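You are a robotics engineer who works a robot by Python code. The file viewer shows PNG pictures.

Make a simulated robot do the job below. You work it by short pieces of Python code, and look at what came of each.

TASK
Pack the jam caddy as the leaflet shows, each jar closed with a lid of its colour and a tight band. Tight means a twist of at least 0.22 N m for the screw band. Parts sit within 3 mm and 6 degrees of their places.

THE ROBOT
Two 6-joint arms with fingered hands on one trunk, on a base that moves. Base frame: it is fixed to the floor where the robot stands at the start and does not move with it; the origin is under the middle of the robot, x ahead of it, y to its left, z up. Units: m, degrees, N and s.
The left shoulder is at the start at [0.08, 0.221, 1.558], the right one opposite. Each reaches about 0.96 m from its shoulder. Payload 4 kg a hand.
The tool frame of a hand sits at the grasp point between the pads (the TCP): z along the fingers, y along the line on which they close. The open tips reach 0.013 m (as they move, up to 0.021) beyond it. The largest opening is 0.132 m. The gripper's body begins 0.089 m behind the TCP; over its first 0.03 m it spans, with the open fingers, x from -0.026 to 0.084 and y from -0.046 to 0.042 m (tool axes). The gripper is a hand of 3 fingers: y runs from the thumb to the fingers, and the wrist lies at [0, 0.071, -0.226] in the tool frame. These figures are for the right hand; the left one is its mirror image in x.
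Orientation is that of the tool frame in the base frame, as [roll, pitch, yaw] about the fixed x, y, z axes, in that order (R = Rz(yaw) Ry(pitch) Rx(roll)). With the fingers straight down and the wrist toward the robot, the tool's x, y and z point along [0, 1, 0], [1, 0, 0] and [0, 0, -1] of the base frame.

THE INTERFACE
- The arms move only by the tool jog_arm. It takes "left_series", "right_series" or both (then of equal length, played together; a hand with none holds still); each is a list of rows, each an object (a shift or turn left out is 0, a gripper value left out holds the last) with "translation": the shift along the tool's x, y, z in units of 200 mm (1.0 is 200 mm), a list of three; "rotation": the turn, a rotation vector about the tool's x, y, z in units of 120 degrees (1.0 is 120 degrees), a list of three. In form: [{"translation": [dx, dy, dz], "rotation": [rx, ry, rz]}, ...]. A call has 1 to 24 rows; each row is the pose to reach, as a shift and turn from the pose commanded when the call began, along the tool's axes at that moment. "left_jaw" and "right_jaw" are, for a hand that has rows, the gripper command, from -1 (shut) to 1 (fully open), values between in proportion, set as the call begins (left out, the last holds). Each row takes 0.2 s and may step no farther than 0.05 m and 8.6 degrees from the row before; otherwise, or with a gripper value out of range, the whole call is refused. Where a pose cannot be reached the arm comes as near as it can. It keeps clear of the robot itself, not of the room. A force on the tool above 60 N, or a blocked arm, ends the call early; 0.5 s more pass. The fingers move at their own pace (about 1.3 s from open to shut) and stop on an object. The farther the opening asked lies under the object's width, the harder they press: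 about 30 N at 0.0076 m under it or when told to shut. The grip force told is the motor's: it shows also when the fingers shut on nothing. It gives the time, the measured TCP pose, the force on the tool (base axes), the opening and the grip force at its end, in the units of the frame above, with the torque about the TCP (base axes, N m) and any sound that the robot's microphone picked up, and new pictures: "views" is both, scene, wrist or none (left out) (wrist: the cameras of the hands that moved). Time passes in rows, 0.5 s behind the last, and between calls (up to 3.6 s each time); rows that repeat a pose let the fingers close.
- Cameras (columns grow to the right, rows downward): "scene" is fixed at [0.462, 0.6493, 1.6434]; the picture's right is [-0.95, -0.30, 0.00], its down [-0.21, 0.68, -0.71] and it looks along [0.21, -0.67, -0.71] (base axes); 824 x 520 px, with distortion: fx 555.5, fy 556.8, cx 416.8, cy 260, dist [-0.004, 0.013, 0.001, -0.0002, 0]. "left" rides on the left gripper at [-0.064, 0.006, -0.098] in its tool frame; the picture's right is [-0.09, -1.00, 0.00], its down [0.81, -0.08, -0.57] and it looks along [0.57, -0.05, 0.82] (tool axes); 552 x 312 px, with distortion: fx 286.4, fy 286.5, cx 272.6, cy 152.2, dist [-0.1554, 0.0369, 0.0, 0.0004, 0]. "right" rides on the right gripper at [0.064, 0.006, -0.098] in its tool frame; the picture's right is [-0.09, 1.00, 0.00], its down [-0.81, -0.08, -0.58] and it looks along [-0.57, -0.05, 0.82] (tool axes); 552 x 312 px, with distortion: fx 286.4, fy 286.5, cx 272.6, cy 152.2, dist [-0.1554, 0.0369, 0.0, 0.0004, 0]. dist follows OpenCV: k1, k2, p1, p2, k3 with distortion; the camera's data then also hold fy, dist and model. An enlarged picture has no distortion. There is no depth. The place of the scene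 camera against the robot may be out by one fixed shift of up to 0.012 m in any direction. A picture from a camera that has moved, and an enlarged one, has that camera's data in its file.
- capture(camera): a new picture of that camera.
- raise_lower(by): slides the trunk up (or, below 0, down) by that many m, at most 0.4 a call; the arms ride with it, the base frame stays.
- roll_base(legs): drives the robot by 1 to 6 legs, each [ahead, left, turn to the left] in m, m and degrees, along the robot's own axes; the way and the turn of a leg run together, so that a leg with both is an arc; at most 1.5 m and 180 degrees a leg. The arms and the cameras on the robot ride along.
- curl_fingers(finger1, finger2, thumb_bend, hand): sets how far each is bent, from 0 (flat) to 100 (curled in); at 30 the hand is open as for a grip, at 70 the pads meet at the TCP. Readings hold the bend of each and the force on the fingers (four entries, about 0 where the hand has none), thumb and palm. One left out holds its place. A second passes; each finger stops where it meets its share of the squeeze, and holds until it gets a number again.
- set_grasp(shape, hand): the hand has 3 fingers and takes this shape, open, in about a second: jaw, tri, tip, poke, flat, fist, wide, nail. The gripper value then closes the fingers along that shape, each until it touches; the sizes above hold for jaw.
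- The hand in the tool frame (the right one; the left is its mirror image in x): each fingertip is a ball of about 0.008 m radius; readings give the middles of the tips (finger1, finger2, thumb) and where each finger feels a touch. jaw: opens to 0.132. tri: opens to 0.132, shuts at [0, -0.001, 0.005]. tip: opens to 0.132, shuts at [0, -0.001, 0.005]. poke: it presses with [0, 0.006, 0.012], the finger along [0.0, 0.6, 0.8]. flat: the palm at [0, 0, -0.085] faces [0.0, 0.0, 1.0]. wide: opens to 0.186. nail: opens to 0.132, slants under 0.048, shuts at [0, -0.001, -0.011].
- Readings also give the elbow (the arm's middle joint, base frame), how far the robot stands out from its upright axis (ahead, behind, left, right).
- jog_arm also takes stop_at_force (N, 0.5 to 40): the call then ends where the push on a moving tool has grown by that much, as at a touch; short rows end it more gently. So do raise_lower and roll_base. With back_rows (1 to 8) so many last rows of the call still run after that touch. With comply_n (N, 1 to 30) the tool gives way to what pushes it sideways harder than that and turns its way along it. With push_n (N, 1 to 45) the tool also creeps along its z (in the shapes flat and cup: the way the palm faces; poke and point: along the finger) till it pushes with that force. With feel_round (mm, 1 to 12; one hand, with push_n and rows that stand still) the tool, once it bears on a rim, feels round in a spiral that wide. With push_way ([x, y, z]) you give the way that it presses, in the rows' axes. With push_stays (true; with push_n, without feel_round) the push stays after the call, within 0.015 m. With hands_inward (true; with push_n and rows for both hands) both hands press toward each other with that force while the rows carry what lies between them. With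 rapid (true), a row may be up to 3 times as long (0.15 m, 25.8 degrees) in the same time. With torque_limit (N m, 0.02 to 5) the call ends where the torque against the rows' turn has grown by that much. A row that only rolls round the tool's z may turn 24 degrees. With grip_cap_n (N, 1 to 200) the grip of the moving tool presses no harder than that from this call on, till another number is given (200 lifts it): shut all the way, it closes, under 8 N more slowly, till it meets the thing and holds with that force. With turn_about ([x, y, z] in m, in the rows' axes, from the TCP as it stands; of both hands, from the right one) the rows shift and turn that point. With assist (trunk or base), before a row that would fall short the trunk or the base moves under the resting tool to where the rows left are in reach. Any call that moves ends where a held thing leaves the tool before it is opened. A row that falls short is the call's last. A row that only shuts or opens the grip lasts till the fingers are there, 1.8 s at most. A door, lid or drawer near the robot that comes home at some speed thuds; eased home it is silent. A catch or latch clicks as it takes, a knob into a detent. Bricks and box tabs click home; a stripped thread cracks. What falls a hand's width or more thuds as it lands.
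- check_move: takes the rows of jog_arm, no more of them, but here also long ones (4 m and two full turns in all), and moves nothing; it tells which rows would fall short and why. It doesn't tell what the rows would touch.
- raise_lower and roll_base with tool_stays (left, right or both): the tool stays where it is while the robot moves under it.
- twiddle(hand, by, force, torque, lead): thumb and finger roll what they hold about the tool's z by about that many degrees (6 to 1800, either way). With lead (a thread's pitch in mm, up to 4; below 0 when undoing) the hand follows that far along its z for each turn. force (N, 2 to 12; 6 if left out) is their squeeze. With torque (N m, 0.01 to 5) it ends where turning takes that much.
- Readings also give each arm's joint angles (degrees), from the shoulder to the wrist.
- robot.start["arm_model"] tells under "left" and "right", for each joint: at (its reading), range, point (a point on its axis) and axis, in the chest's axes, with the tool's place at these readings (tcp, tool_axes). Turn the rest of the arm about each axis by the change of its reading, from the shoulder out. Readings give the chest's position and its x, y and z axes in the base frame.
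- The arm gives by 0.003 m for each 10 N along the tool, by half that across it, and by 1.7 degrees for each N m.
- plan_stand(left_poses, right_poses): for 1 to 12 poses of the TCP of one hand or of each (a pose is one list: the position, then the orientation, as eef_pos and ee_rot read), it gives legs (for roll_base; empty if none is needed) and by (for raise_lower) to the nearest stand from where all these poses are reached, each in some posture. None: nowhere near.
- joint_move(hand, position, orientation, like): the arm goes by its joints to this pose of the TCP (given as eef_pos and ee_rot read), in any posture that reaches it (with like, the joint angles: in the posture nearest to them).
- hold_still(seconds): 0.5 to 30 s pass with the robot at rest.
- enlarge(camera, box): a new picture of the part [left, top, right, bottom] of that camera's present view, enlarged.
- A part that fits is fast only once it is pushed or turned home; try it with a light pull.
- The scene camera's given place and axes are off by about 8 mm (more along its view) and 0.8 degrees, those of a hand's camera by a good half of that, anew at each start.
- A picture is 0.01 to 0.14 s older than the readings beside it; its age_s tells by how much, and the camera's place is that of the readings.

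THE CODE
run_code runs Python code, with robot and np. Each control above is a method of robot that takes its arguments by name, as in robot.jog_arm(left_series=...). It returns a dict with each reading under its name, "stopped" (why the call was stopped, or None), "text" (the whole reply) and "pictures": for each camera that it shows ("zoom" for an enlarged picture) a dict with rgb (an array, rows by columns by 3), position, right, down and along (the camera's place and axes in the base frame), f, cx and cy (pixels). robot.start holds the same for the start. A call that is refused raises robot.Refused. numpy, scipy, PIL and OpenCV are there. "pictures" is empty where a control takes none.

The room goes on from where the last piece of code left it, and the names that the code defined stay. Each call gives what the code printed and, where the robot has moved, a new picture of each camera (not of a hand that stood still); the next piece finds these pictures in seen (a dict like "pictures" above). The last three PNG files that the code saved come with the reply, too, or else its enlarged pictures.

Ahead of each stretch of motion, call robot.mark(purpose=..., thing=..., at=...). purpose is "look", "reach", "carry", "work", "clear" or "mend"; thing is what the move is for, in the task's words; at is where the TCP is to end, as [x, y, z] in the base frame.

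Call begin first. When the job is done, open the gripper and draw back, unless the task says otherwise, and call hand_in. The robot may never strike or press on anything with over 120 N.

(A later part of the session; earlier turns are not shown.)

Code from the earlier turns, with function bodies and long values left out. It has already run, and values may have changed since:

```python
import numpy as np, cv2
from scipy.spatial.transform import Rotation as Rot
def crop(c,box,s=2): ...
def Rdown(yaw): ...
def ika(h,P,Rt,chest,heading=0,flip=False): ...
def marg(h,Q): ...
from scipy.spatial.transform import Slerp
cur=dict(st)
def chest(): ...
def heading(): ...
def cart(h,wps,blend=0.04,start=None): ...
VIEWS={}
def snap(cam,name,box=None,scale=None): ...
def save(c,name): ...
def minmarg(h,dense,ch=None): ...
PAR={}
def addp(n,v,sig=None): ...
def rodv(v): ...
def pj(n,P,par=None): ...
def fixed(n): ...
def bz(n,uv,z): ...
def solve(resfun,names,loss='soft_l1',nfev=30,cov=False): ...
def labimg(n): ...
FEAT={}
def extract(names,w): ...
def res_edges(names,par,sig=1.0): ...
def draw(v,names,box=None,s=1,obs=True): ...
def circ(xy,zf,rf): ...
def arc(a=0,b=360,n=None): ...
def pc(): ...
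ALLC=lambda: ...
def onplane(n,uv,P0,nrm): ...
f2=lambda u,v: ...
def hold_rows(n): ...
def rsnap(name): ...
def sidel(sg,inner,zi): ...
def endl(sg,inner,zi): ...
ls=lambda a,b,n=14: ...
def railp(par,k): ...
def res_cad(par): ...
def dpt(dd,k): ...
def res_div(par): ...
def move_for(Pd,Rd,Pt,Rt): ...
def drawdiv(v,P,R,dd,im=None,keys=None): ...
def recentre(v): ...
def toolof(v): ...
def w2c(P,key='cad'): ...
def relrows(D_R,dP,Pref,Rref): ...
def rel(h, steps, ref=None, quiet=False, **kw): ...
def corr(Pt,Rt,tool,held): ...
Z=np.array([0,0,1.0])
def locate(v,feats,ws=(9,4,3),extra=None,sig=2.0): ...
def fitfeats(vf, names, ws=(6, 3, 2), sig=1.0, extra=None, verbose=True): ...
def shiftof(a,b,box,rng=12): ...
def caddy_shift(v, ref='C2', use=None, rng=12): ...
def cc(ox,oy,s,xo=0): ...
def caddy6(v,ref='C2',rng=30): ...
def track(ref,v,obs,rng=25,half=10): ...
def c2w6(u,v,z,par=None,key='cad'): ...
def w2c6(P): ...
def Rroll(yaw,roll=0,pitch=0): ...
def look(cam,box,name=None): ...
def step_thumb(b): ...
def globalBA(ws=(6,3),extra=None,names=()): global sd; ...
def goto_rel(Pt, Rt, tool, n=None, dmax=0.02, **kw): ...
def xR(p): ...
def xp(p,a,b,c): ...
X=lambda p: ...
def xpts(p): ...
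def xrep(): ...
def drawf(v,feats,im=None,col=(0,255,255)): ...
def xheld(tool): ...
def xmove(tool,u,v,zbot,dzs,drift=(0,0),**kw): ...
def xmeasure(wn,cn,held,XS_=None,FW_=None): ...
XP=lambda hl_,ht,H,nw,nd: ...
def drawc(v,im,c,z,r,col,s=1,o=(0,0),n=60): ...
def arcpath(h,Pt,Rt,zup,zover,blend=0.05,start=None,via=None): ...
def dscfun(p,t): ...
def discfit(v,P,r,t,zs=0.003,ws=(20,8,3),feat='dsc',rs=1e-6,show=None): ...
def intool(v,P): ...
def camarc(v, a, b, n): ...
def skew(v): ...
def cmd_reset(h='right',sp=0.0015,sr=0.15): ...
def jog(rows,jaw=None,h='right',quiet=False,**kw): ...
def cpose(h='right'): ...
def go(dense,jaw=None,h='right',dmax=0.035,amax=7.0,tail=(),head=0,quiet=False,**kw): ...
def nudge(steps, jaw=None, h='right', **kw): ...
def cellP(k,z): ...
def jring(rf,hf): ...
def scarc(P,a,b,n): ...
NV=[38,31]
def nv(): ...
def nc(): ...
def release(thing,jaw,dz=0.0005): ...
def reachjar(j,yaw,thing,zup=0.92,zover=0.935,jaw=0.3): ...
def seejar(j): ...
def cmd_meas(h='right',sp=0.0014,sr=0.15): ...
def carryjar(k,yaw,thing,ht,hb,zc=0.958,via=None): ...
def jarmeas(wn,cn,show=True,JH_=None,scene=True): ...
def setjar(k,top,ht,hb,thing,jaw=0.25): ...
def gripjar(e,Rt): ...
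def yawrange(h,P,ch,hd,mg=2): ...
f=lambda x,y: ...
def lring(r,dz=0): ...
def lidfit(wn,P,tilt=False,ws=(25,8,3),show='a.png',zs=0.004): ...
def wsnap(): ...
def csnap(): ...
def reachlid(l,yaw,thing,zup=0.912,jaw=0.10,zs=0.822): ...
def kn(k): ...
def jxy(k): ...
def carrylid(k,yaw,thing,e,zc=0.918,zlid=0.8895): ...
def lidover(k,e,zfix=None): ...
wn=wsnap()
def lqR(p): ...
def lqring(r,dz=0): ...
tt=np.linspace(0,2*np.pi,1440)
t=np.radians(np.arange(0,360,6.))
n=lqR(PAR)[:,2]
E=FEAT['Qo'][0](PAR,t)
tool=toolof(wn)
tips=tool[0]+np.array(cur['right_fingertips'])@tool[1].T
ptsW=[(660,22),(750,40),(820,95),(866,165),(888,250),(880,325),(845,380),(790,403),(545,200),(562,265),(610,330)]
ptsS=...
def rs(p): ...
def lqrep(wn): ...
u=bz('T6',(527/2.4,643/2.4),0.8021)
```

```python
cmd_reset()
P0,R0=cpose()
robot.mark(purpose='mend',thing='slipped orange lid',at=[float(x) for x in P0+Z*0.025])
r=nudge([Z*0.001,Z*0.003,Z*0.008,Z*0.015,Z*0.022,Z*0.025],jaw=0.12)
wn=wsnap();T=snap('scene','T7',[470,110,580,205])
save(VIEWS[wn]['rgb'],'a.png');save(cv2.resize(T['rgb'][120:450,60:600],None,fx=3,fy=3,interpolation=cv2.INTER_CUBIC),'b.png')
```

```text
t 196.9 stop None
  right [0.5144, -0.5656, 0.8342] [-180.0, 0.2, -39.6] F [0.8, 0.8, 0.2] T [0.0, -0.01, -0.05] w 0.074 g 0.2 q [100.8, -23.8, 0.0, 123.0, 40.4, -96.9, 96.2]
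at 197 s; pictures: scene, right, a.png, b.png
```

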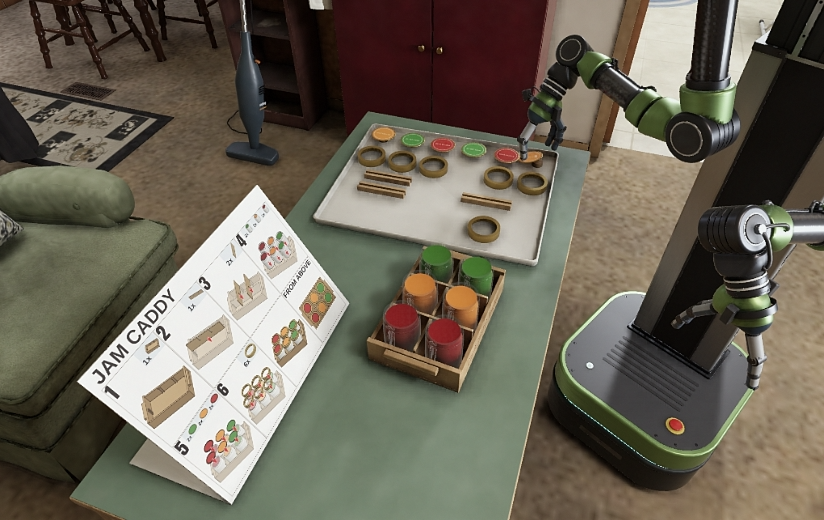

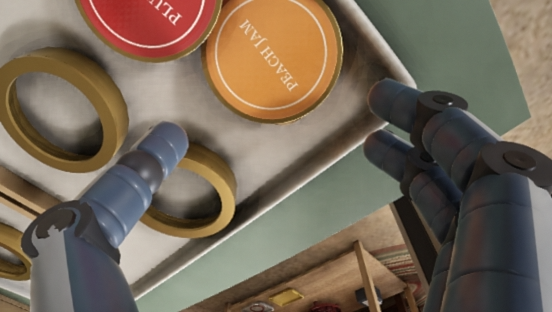

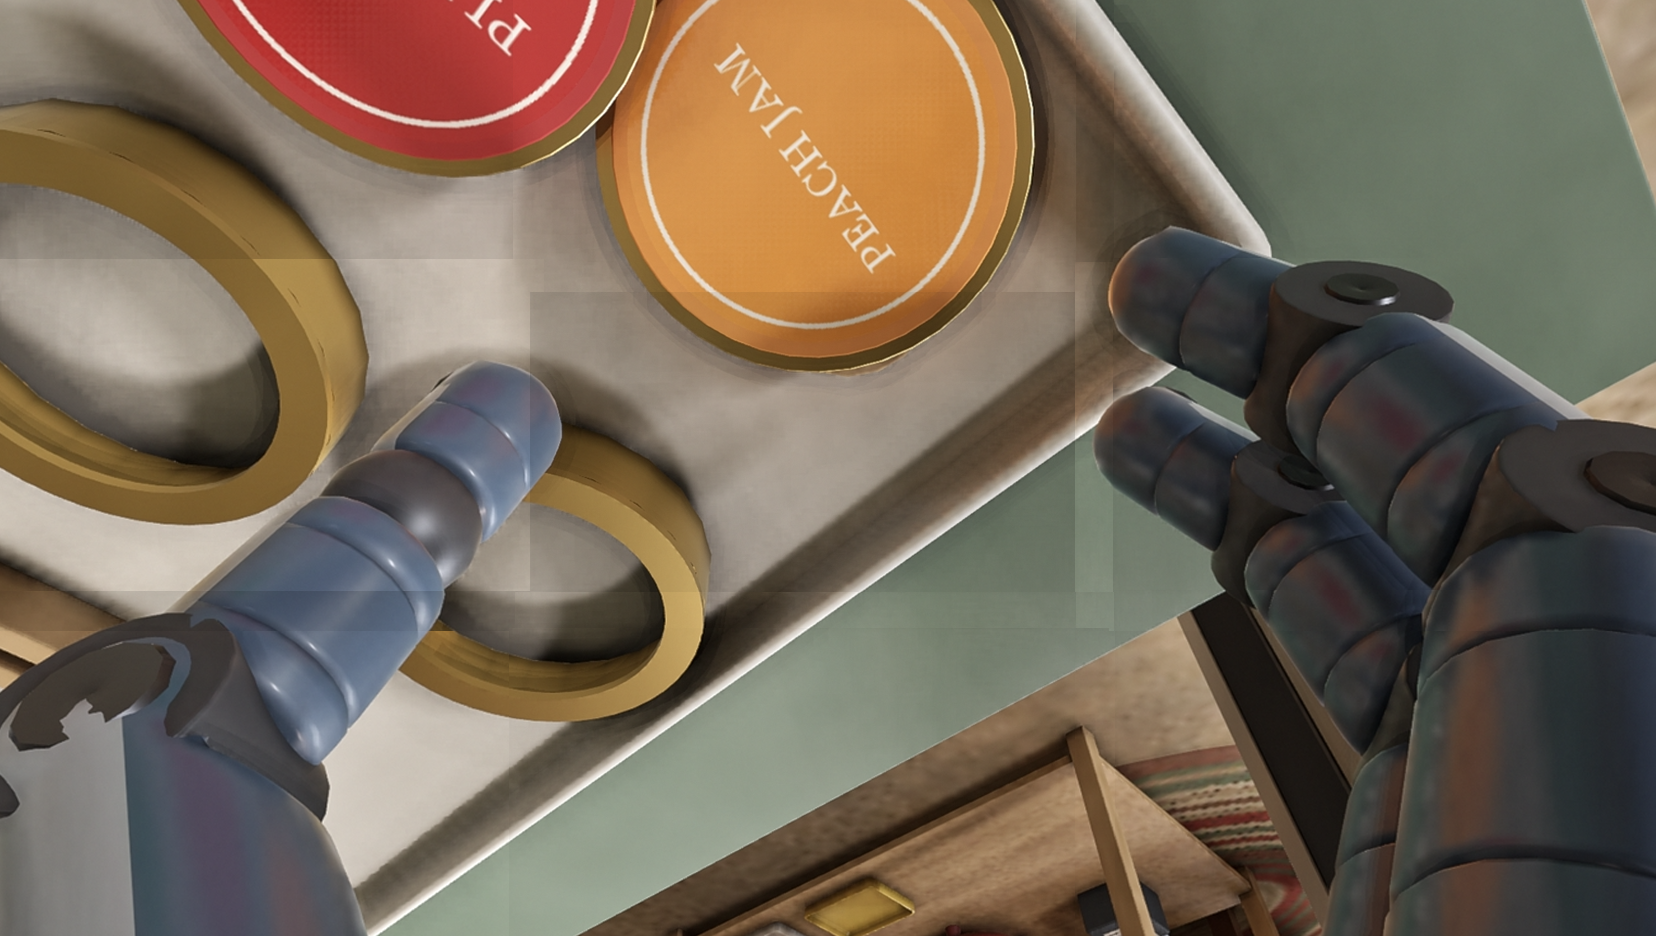

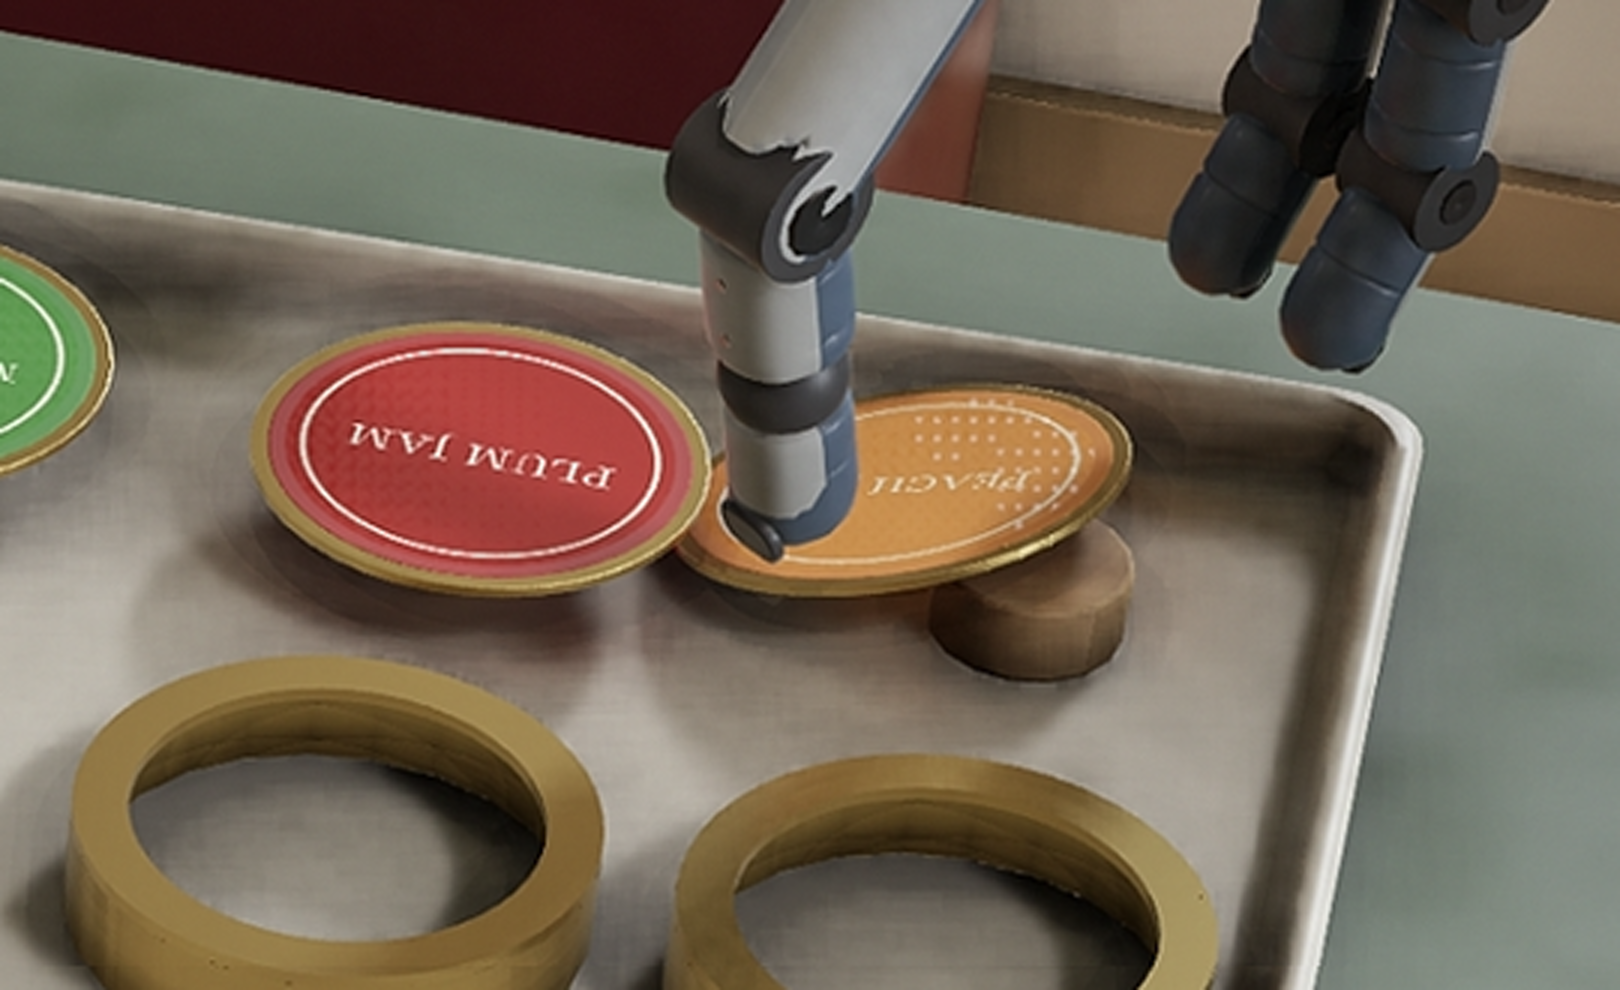

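```python
def ringpts(obs,init):
    addp('lq',init,[0.03,0.03,0.02,1,1])
    def rs(p):
        out=[]
        for v,pts,s in obs:
            uv=pj(v,FEAT['Qw'][0](p,tt),p)
            for q in pts:
                i=np.argmin(np.linalg.norm(uv[:-1]-q,axis=1));d=uv[i+1]-uv[i];d/=np.linalg.norm(d);out.append((d[0]*(q[1]-uv[i][1])-d[1]*(q[0]-uv[i][0]))/s)
        return np.array(out)
    for i in range(4): solve(rs,['lq'],loss='linear',nfev=100)
    print(np.round(rs(PAR),1))
    fitfeats({**{v:{'Qw':t} for v,_,_ in obs}},['lq'],ws=(5,3,2),sig=1.5)
sc=lambda L:[(60+x/3,120+y/3) for x,y in L]
ringpts([(wn,[(690,5),(650,80),(644,170),(680,260),(740,310),(812,326),(890,308),(955,245),(982,150),(970,65),(930,5)],3),('T7',sc([(880,416),(960,403),(1040,415),(1079,460),(1050,505),(980,540),(880,562),(800,563)]),1)],[0.535,-0.578,0.797,0.15,0.2])
Q6=PAR['lq'].copy();lqrep(wn)
ia=drawf(wn,{'Qw':t,'Qo':t});ib=drawf('T7',{'Qw':t,'Qo':t})
addp('lq',[0.592,-0.566,0.8021,0,0],[0.02,0.02,0.004,0.3,0.3]);fitfeats({wn:{'Qw':t},'T7':{'Qw':t}},['lq'],ws=(14,8,4,2),sig=2);Q5=PAR['lq'].copy();print('red',Q5)
save(drawf(wn,{'Qw':t,'Qo':t},ia)[:500,:1200],'a.png');save(cv2.resize(ib[200:380,250:500],None,fx=5,fy=5,interpolation=cv2.INTER_CUBIC),'b.png')
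# the stand
for z in (0.7867,): print([bz('T7',q,z) for q in sc([(1035,680),(931,632),(1126,632)])])
for z in (0.797,0.798): print([bz('T7',q,z) for q in sc([(1040,616),(1134,570)])])
# finger hinge centres in the tool frame
tool=toolof(wn)
for name,uv,xo in [('f1 distal hinge',(1360,288),0.021),('f1 middle hinge',(1635,478),0.024),('f2 distal hinge',(1303,470),-0.003),('thumb mid ball',(415,515),0.0),('thumb hinge',(95,700),0.012),('f1 ball',(1168,290),0.012),('thumb ball',(503,422),0.0)]:
    c=fixed(wn);d=c['right']*(uv[0]-c['cx'])/c['f']+c['down']*(uv[1]-c['cy'])/c['f']+c['along']
    o=tool[1].T@(c['position']-tool[0]);d=tool[1].T@d;print(name,np.round((o+d*(xo-o[0])/d[0])*1000,1))
print(cur['right_fingertips'])
```

```text
[ 3.   1.2  0.5  1.1  1.4  1.2  1.8  1.3  0.6  1.9  2.3 -1.6  0.1  0.2 -0.3  0.4  0.2  0.4  1.2]
fit n 97 med 0.44 {'lq': [0.06, 0.06, 0.11, 6.08, 8.52]}
[ 0.5331 -0.5802  0.7977  0.1404  0.3037] normal [ 0.2981 -0.1378  0.9446] tilt 19.1695737444834 downhill az -24.808217549882805
low [ 0.5614 -0.5928  0.7865] high [ 0.5046 -0.5676  0.8081]
tip [ 0.4957 -0.6077  0.8289] in lid frame [-45.5 -23.7  22.1] r 51.346191248811664
tip [ 0.4763 -0.5928  0.8291] in lid frame [-63.9  -9.3  14.5] r 64.55803748853371
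tip [ 0.5445 -0.5294  0.8303] in lid frame [ 2.2 55.1 27.2] r 55.10202588339196
fit n 82 med 0.48 {'lq': [0.08, 0.12, 0.14, 7.69, 10.79]}
red [ 0.5919 -0.5648  0.8017  0.0012 -0.0011]
[array([ 0.5083, -0.5534,  0.7867]), array([ 0.5242, -0.5607,  0.7867]), array([ 0.4975, -0.5685,  0.7867])]
[array([ 0.5092, -0.5542,  0.797 ]), array([ 0.498 , -0.5691,  0.797 ])]
[array([ 0.5091, -0.5528,  0.798 ]), array([ 0.4979, -0.5676,  0.798 ])]
f1 distal hinge [ 21.   54.3 -16. ]
f1 middle hinge [ 24.   52.8 -51.2]
f2 distal hinge [ -3.   55.2 -14. ]
thumb mid ball [  0.  -50.4 -14.5]
thumb hinge [ 12.  -57.3 -51.2]
f1 ball [12.  43.8  5.4]
thumb ball [  0.  -45.5   5.4]
[[0.0123, 0.0442, 0.0053], [-0.0122, 0.0451, 0.0051], [0.0, -0.0472, 0.0039]]
at 197 s; pictures: a.png, b.png
```

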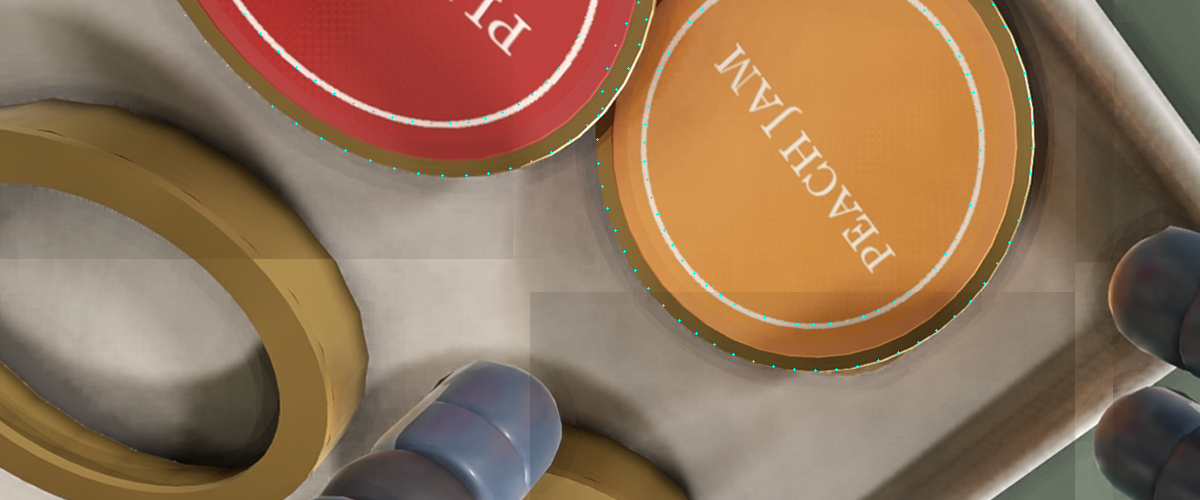

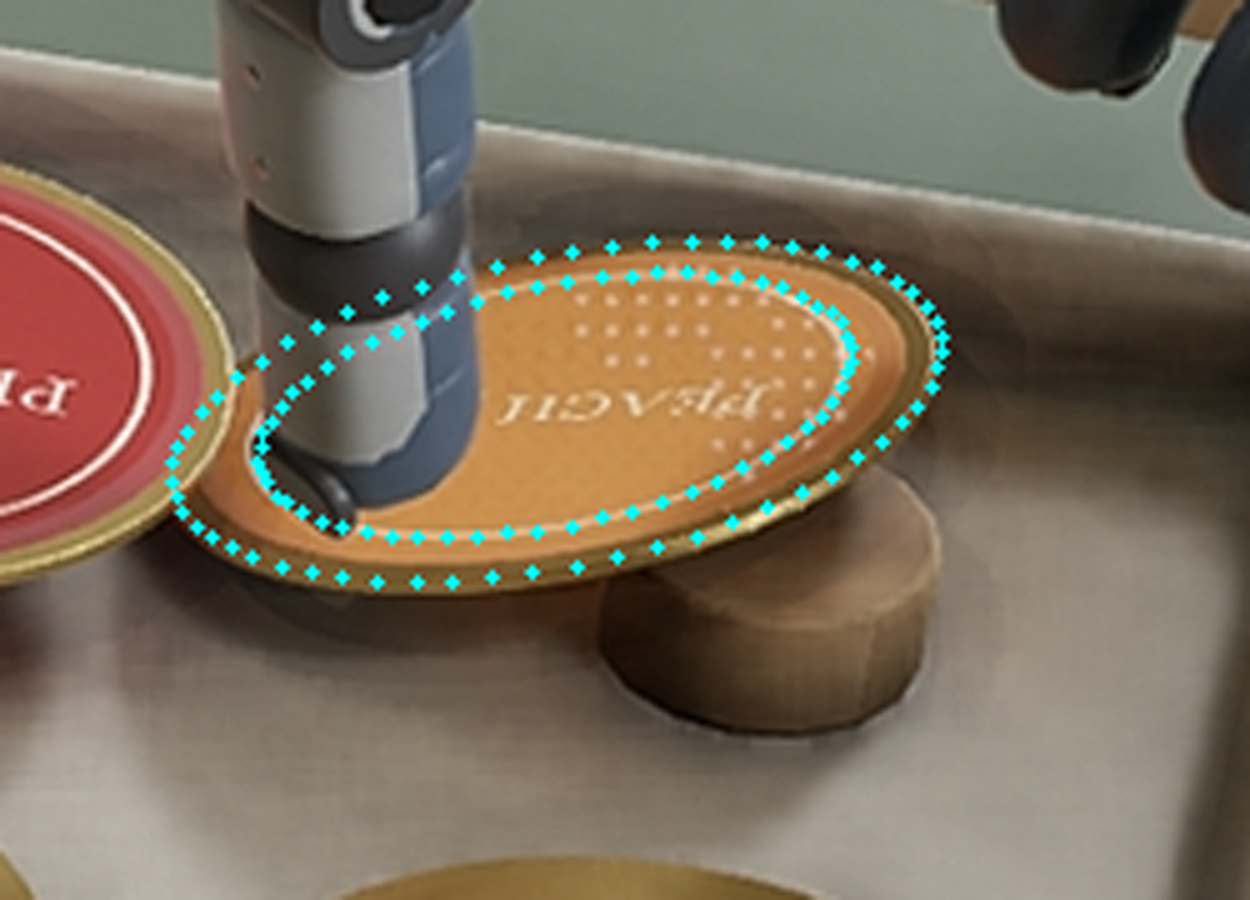

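```python
L=snap('scene','LH',[665,290,780,400]);save(cv2.resize(L['rgb'],None,fx=2,fy=2,interpolation=cv2.INTER_CUBIC),'a.png')
save(crop(VIEWS['T7'],[260,180,600,330],5),'b.png')
p=robot.capture(camera='left')['pictures']['left']['rgb'];save(cv2.resize(p,None,fx=2.5,fy=2.5,interpolation=cv2.INTER_CUBIC),'c.png')
```

```text
at 197 s; pictures: a.png, b.png, c.png
```

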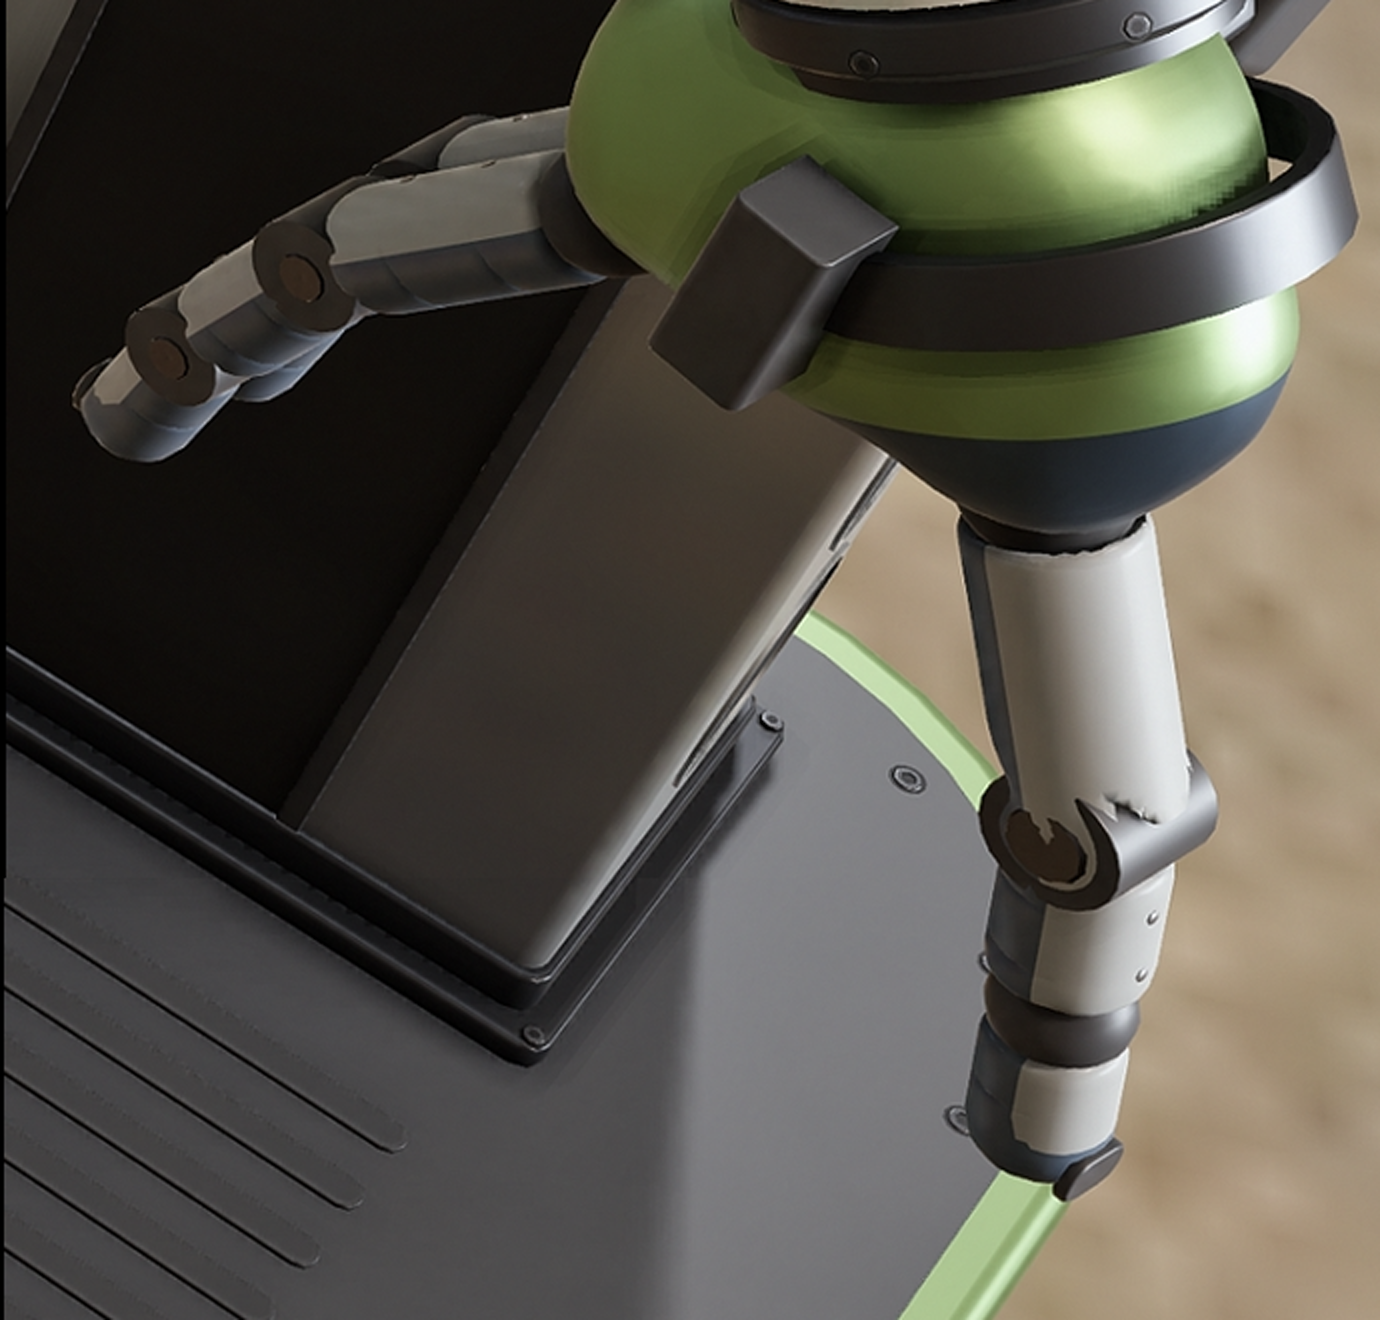

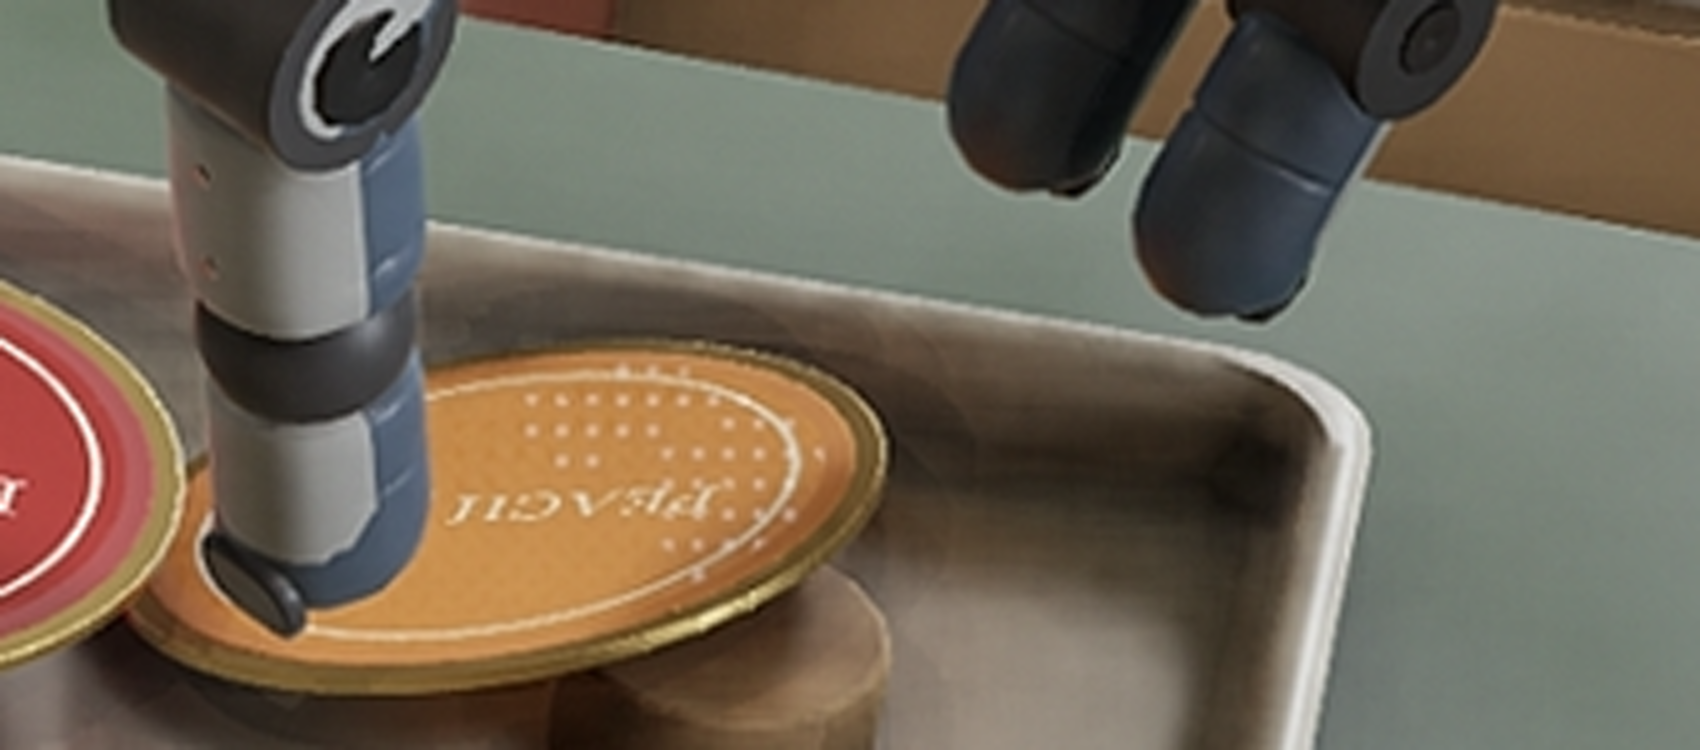

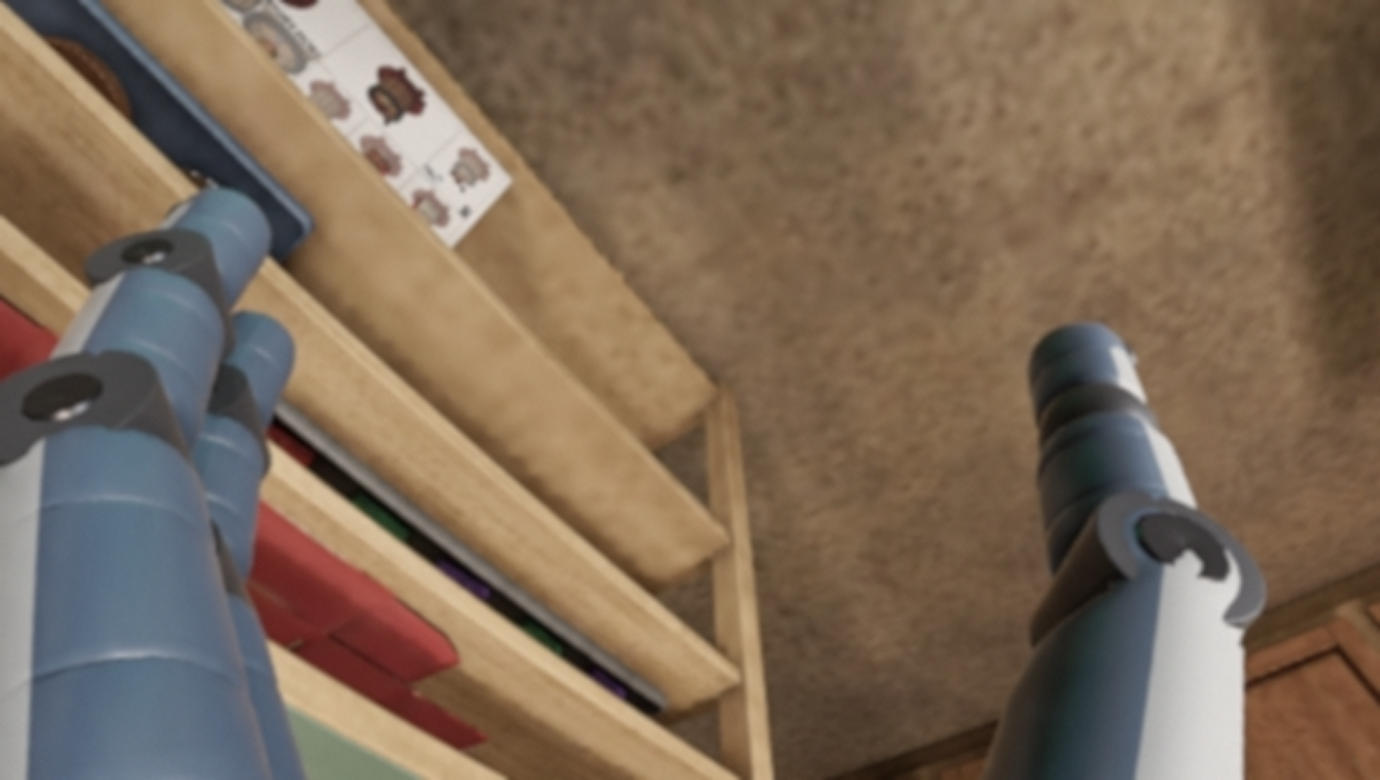

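```python
def Rtool(yaw,rx=0,ry=0): return Rdown(yaw)@rodv(np.radians([rx,ry,0.]))
TH=np.array([0,-0.075,0.004])
for yaw in (-100,-95,-90,-85):
    Rt=Rtool(yaw,-10);Pt=np.array([0.5658,-0.6038,0.822])-Rt@TH
    print(yaw,Pt,(Rt@np.array([0,0.074,0.005])+Pt),[np.round(ika('right',Pt+dd,Rt,chest(),heading())[0],0) for dd in (0*Z,-0.026*Z+[-0.02,0.013,0])])
```

```text
-100 [ 0.4937 -0.5911  0.839 ] [ 0.4211 -0.5783  0.8469] [array([ 94., -28.,   0., 127.,  11., -72., 157.]), array([ 94., -32.,   0., 125.,  12., -66., 156.])]
-95 [ 0.4929 -0.5974  0.839 ] [ 0.4194 -0.591   0.8469] [array([ 96., -27.,   0., 127.,  15., -74., 150.]), array([ 96., -31.,   0., 125.,  15., -68., 148.])]
-90 [ 0.4926 -0.6038  0.839 ] [ 0.4189 -0.6038  0.8469] [array([ 98., -26.,   0., 126.,  18., -76., 143.]), array([ 98., -30.,   0., 125.,  18., -71., 141.])]
-85 [ 0.4929 -0.6102  0.839 ] [ 0.4194 -0.6166  0.8469] [array([100., -25.,   0., 126.,  20., -79., 137.]), array([100., -29.,   0., 124.,  21., -73., 134.])]
at 197 s; pictures: none, as the robot has not moved
```

```python
Rt=Rtool(-97,-10);TS=np.array([0.5658,-0.6036,0.818]);Pt=TS-Rt@TH
P0,R0=cpose();Rm=Slerp([0,1],Rot.from_matrix(np.array([R0,Rt])))(0.7).as_matrix()
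dense=cart('right',[(0.3*P0+0.7*Pt+Z*0.008,Rm),(Pt,Rt)],blend=0.01,start=(P0,R0))
print(minmarg('right',dense),min((P+R@TH)[2] for P,R in dense))
robot.mark(purpose='mend',thing='slipped orange lid',at=[float(x) for x in Pt-Z*0.022])
r=go(dense,jaw=1,amax=6)
def tsnap():
    NV[1]+=1;n='T%d'%NV[1];snap('scene',n,[470,110,580,205]);return n
def twolids(wn,tn,red=True):
    global Q5,Q6
    if red:
        addp('lq',Q5,[0.0005,0.0005,0.0003,0.003,0.003]);fitfeats({wn:{'Qw':t}},['v_'+wn],ws=(10,5,3),sig=2)
    addp('lq',Q6,[0.02,0.02,0.02,0.5,0.5]);fitfeats({wn:{'Qw':t},tn:{'Qw':t}},['lq'],ws=(10,5,3,2),sig=1.5);Q6=PAR['lq'].copy();lqrep(wn)
    save(drawf(wn,{'Qw':t,'Qo':t}),'a.png');save(cv2.resize(drawf(tn,{'Qw':t})[150:420,150:560],None,fx=3.5,fy=3.5,interpolation=cv2.INTER_CUBIC),'b.png')
wn=wsnap();tn=tsnap();twolids(wn,tn);print(PAR['v_'+wn]*1000)
```

```text
6.687755121688838 0.818
t 199.4 stop None
  right [0.4933, -0.5944, 0.8363] [170.1, 0.1, -97.0] F [-0.5, -0.8, 0.5] T [0.03, 0.01, -0.01] w 0.132 g 0.1 q [95.9, -27.5, 0.0, 127.1, 14.1, -72.9, 151.6]
fit n 35 med 0.47 {}
fit n 120 med 0.26 {'lq': [0.05, 0.07, 0.09, 3.8, 3.83]}
[ 0.5335 -0.5797  0.798   0.1417  0.2855] normal [ 0.2807 -0.1393  0.9496] tilt 18.259754915596204 downhill az -26.39747326138274
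low [ 0.5619 -0.5923  0.7873] high [ 0.5048 -0.567   0.8079]
tip [ 0.4182 -0.5974  0.8434] in lid frame [-123.7  -13.5   13.2] r 124.4447794010411
tip [ 0.4213 -0.5729  0.843 ] in lid frame [-120.1   10.8   10.3] r 120.58182390704451
tip [ 0.5652 -0.603   0.8182] in lid frame [ 24.4 -19.6  31.3] r 31.294916009626853
[ 0.0094  0.2153 -0.5532 -0.6146 -0.2105  0.2491]
at 199 s; pictures: scene, right, a.png, b.png
```

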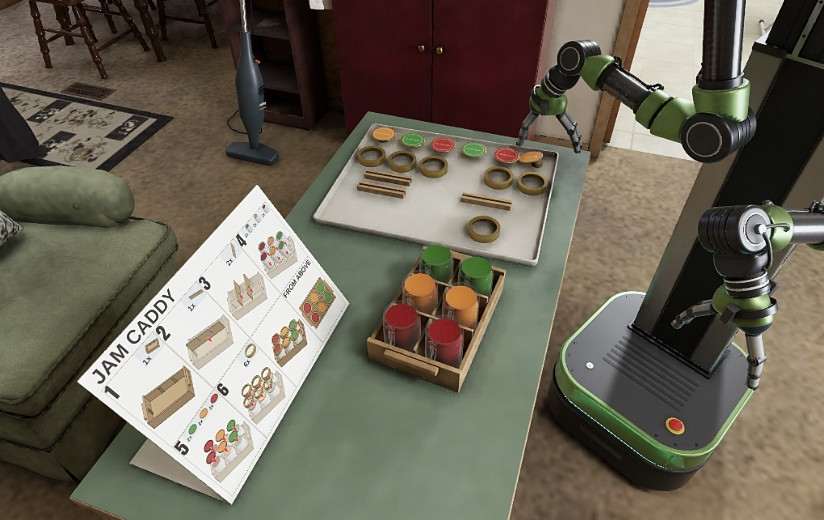

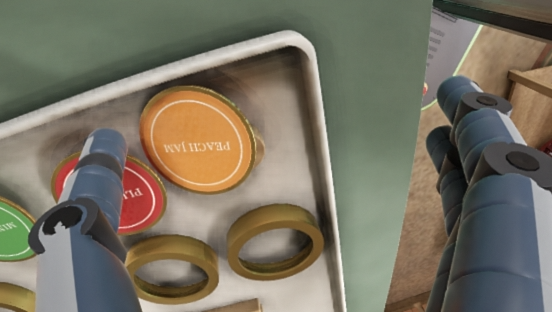

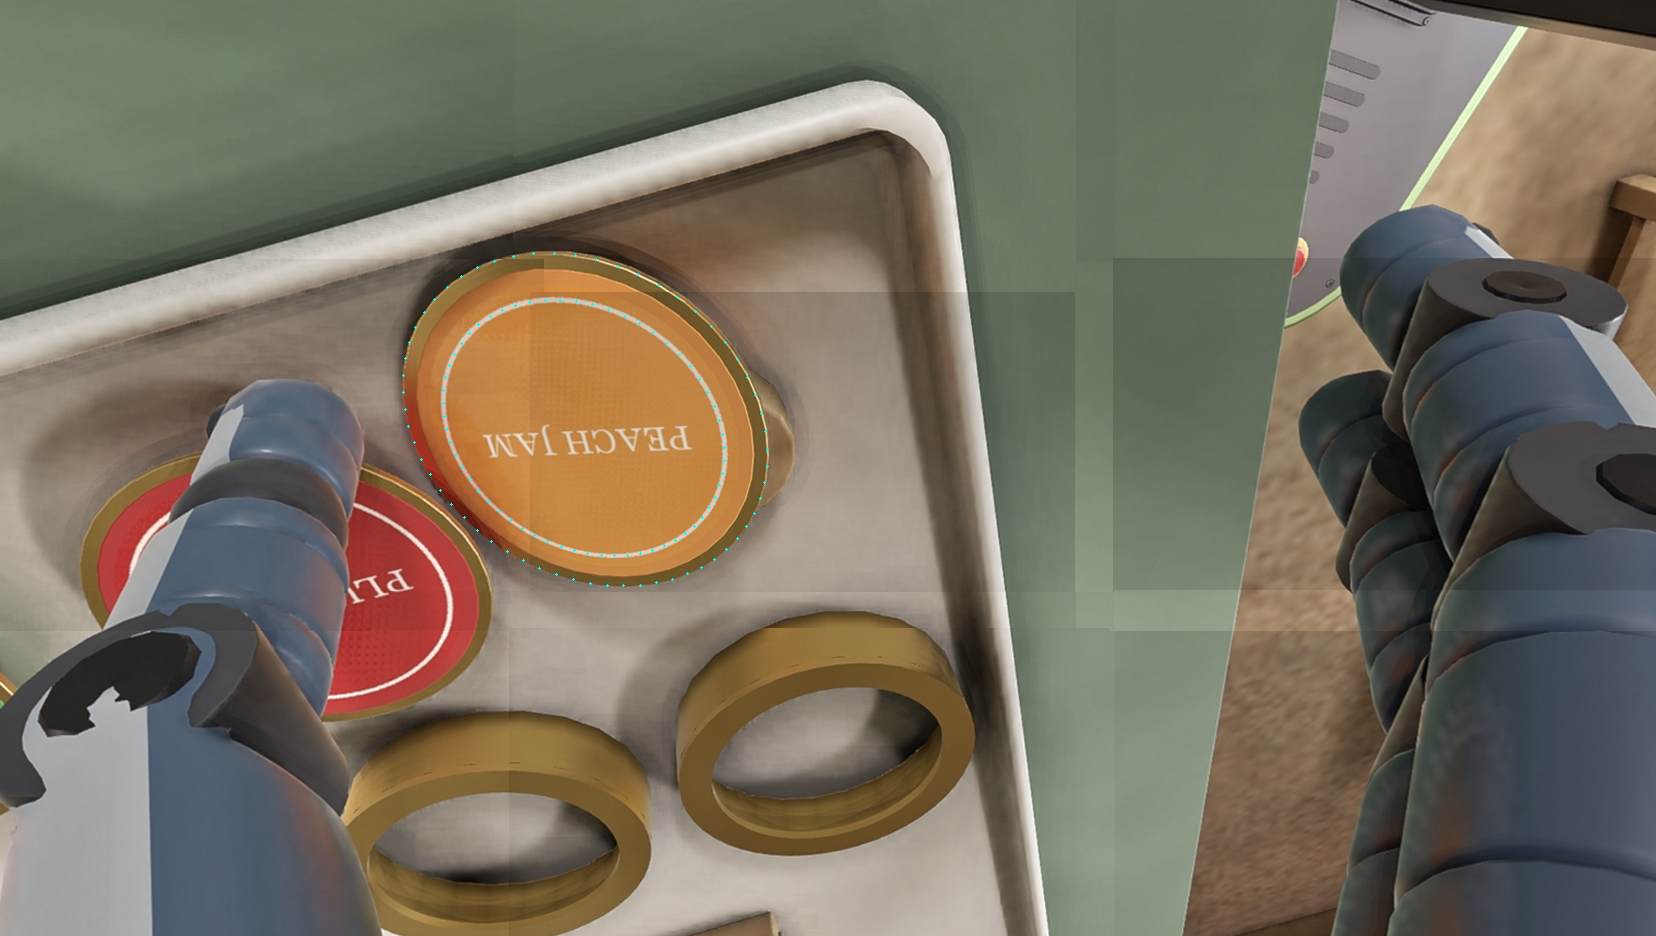

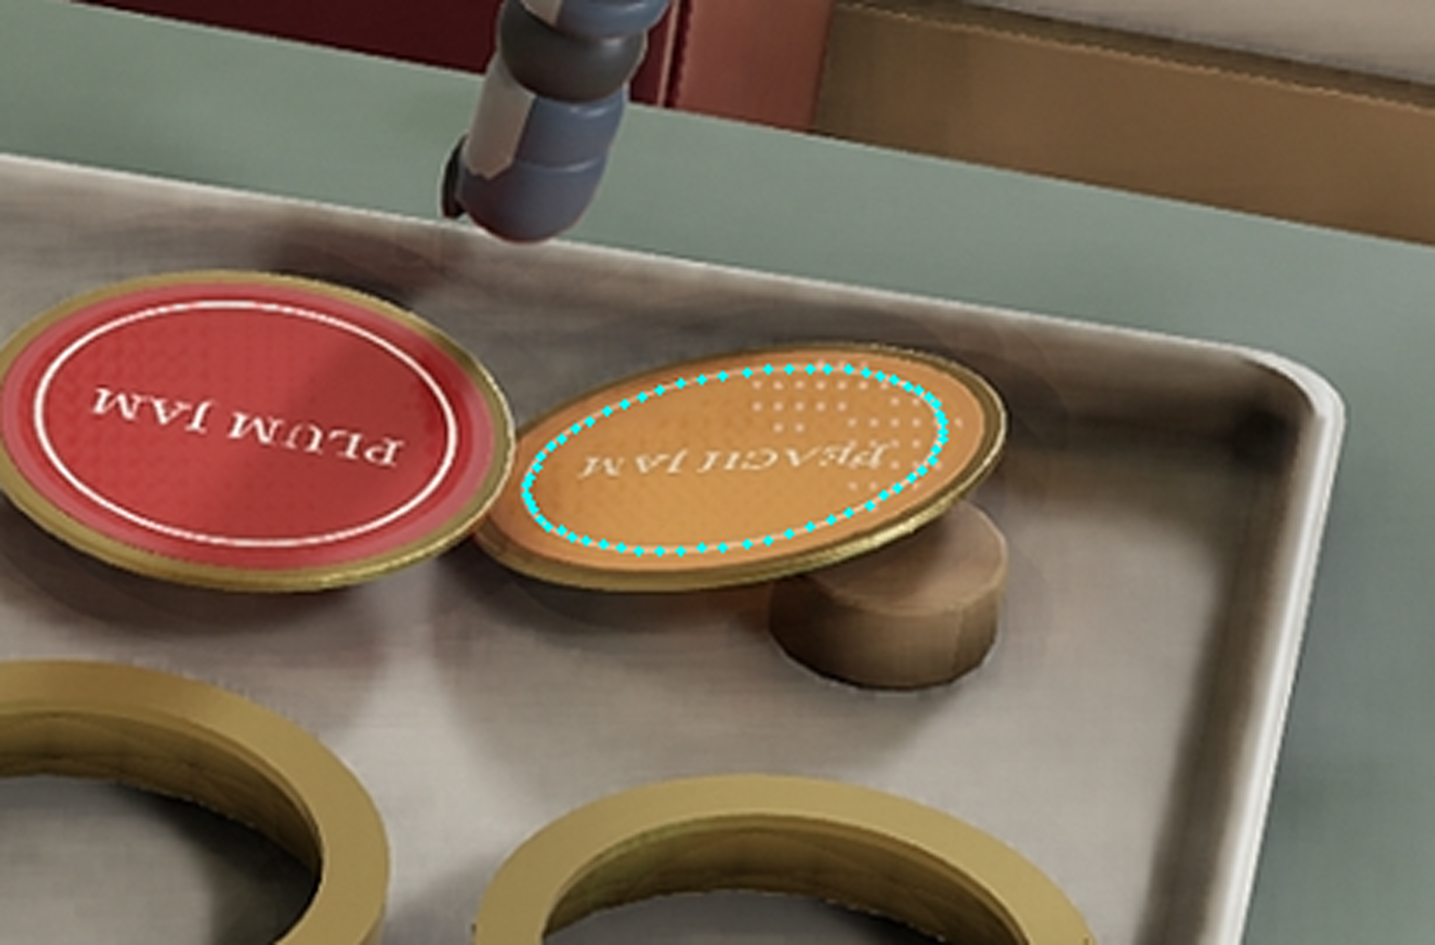

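```python
d=np.array([0.0005,-0.0002,0])
dzs=[0.003,0.007,0.011,0.015,0.018,0.020]+list(np.arange(0.0207,0.0262,0.0007))
r=nudge([d-Z*z for z in dzs],stop_at_force=1.5)
print(cur['right_finger forces'],cur.get('right_touch'))
wn=wsnap();tn=tsnap();twolids(wn,tn);print(PAR['v_'+wn]*1000)
```

```text
t 203.1 stop stopped in row 14 (right hand): the force on the tool changed by as much as was asked; the commanded pose now lies on the row's line, as far along as the tool got
  right [0.4927, -0.5942, 0.8096] [170.1, 0.0, -96.9] F [-0.7, 0.9, 2.0] T [-0.02, -0.12, 0.05] w 0.132 g 0.1 q [96.1, -27.6, 0.0, 123.0, 14.6, -68.7, 150.3]
    ["stopped in row 14 (right hand): the force on the tool changed by as much as was asked; the commanded pose now lies on the row's line, as far along as the tool got"]
[0.0, 0.0, 0.0, 0.0, 1.4, 0.0] [None, None, [-0.0007, -0.0771, 0.0122]]
fit n 31 med 0.72 {}
fit n 120 med 0.21 {'lq': [0.05, 0.06, 0.09, 3.1, 3.17]}
[ 0.5336 -0.5798  0.7979  0.1381  0.2851] normal [ 0.2803 -0.1358  0.9502] tilt 18.149787188599074 downhill az -25.84417057324824
low [ 0.562  -0.5925  0.7873] high [ 0.5049 -0.5671  0.8078]
tip [ 0.4187 -0.5976  0.8178] in lid frame [-116.2  -17.1  -10.9] r 117.41596238767654
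tip [ 0.4218 -0.5731  0.8174] in lid frame [-112.6    7.1  -13.7] r 112.83350744595552
tip [ 0.5658 -0.6029  0.7928] in lid frame [ 31.9 -22.9   7.3] r 39.310483141527605
[-0.2936  0.6367 -0.422  -1.1122  0.8983 -0.2617]
at 203 s; pictures: scene, right, a.png, b.png
```

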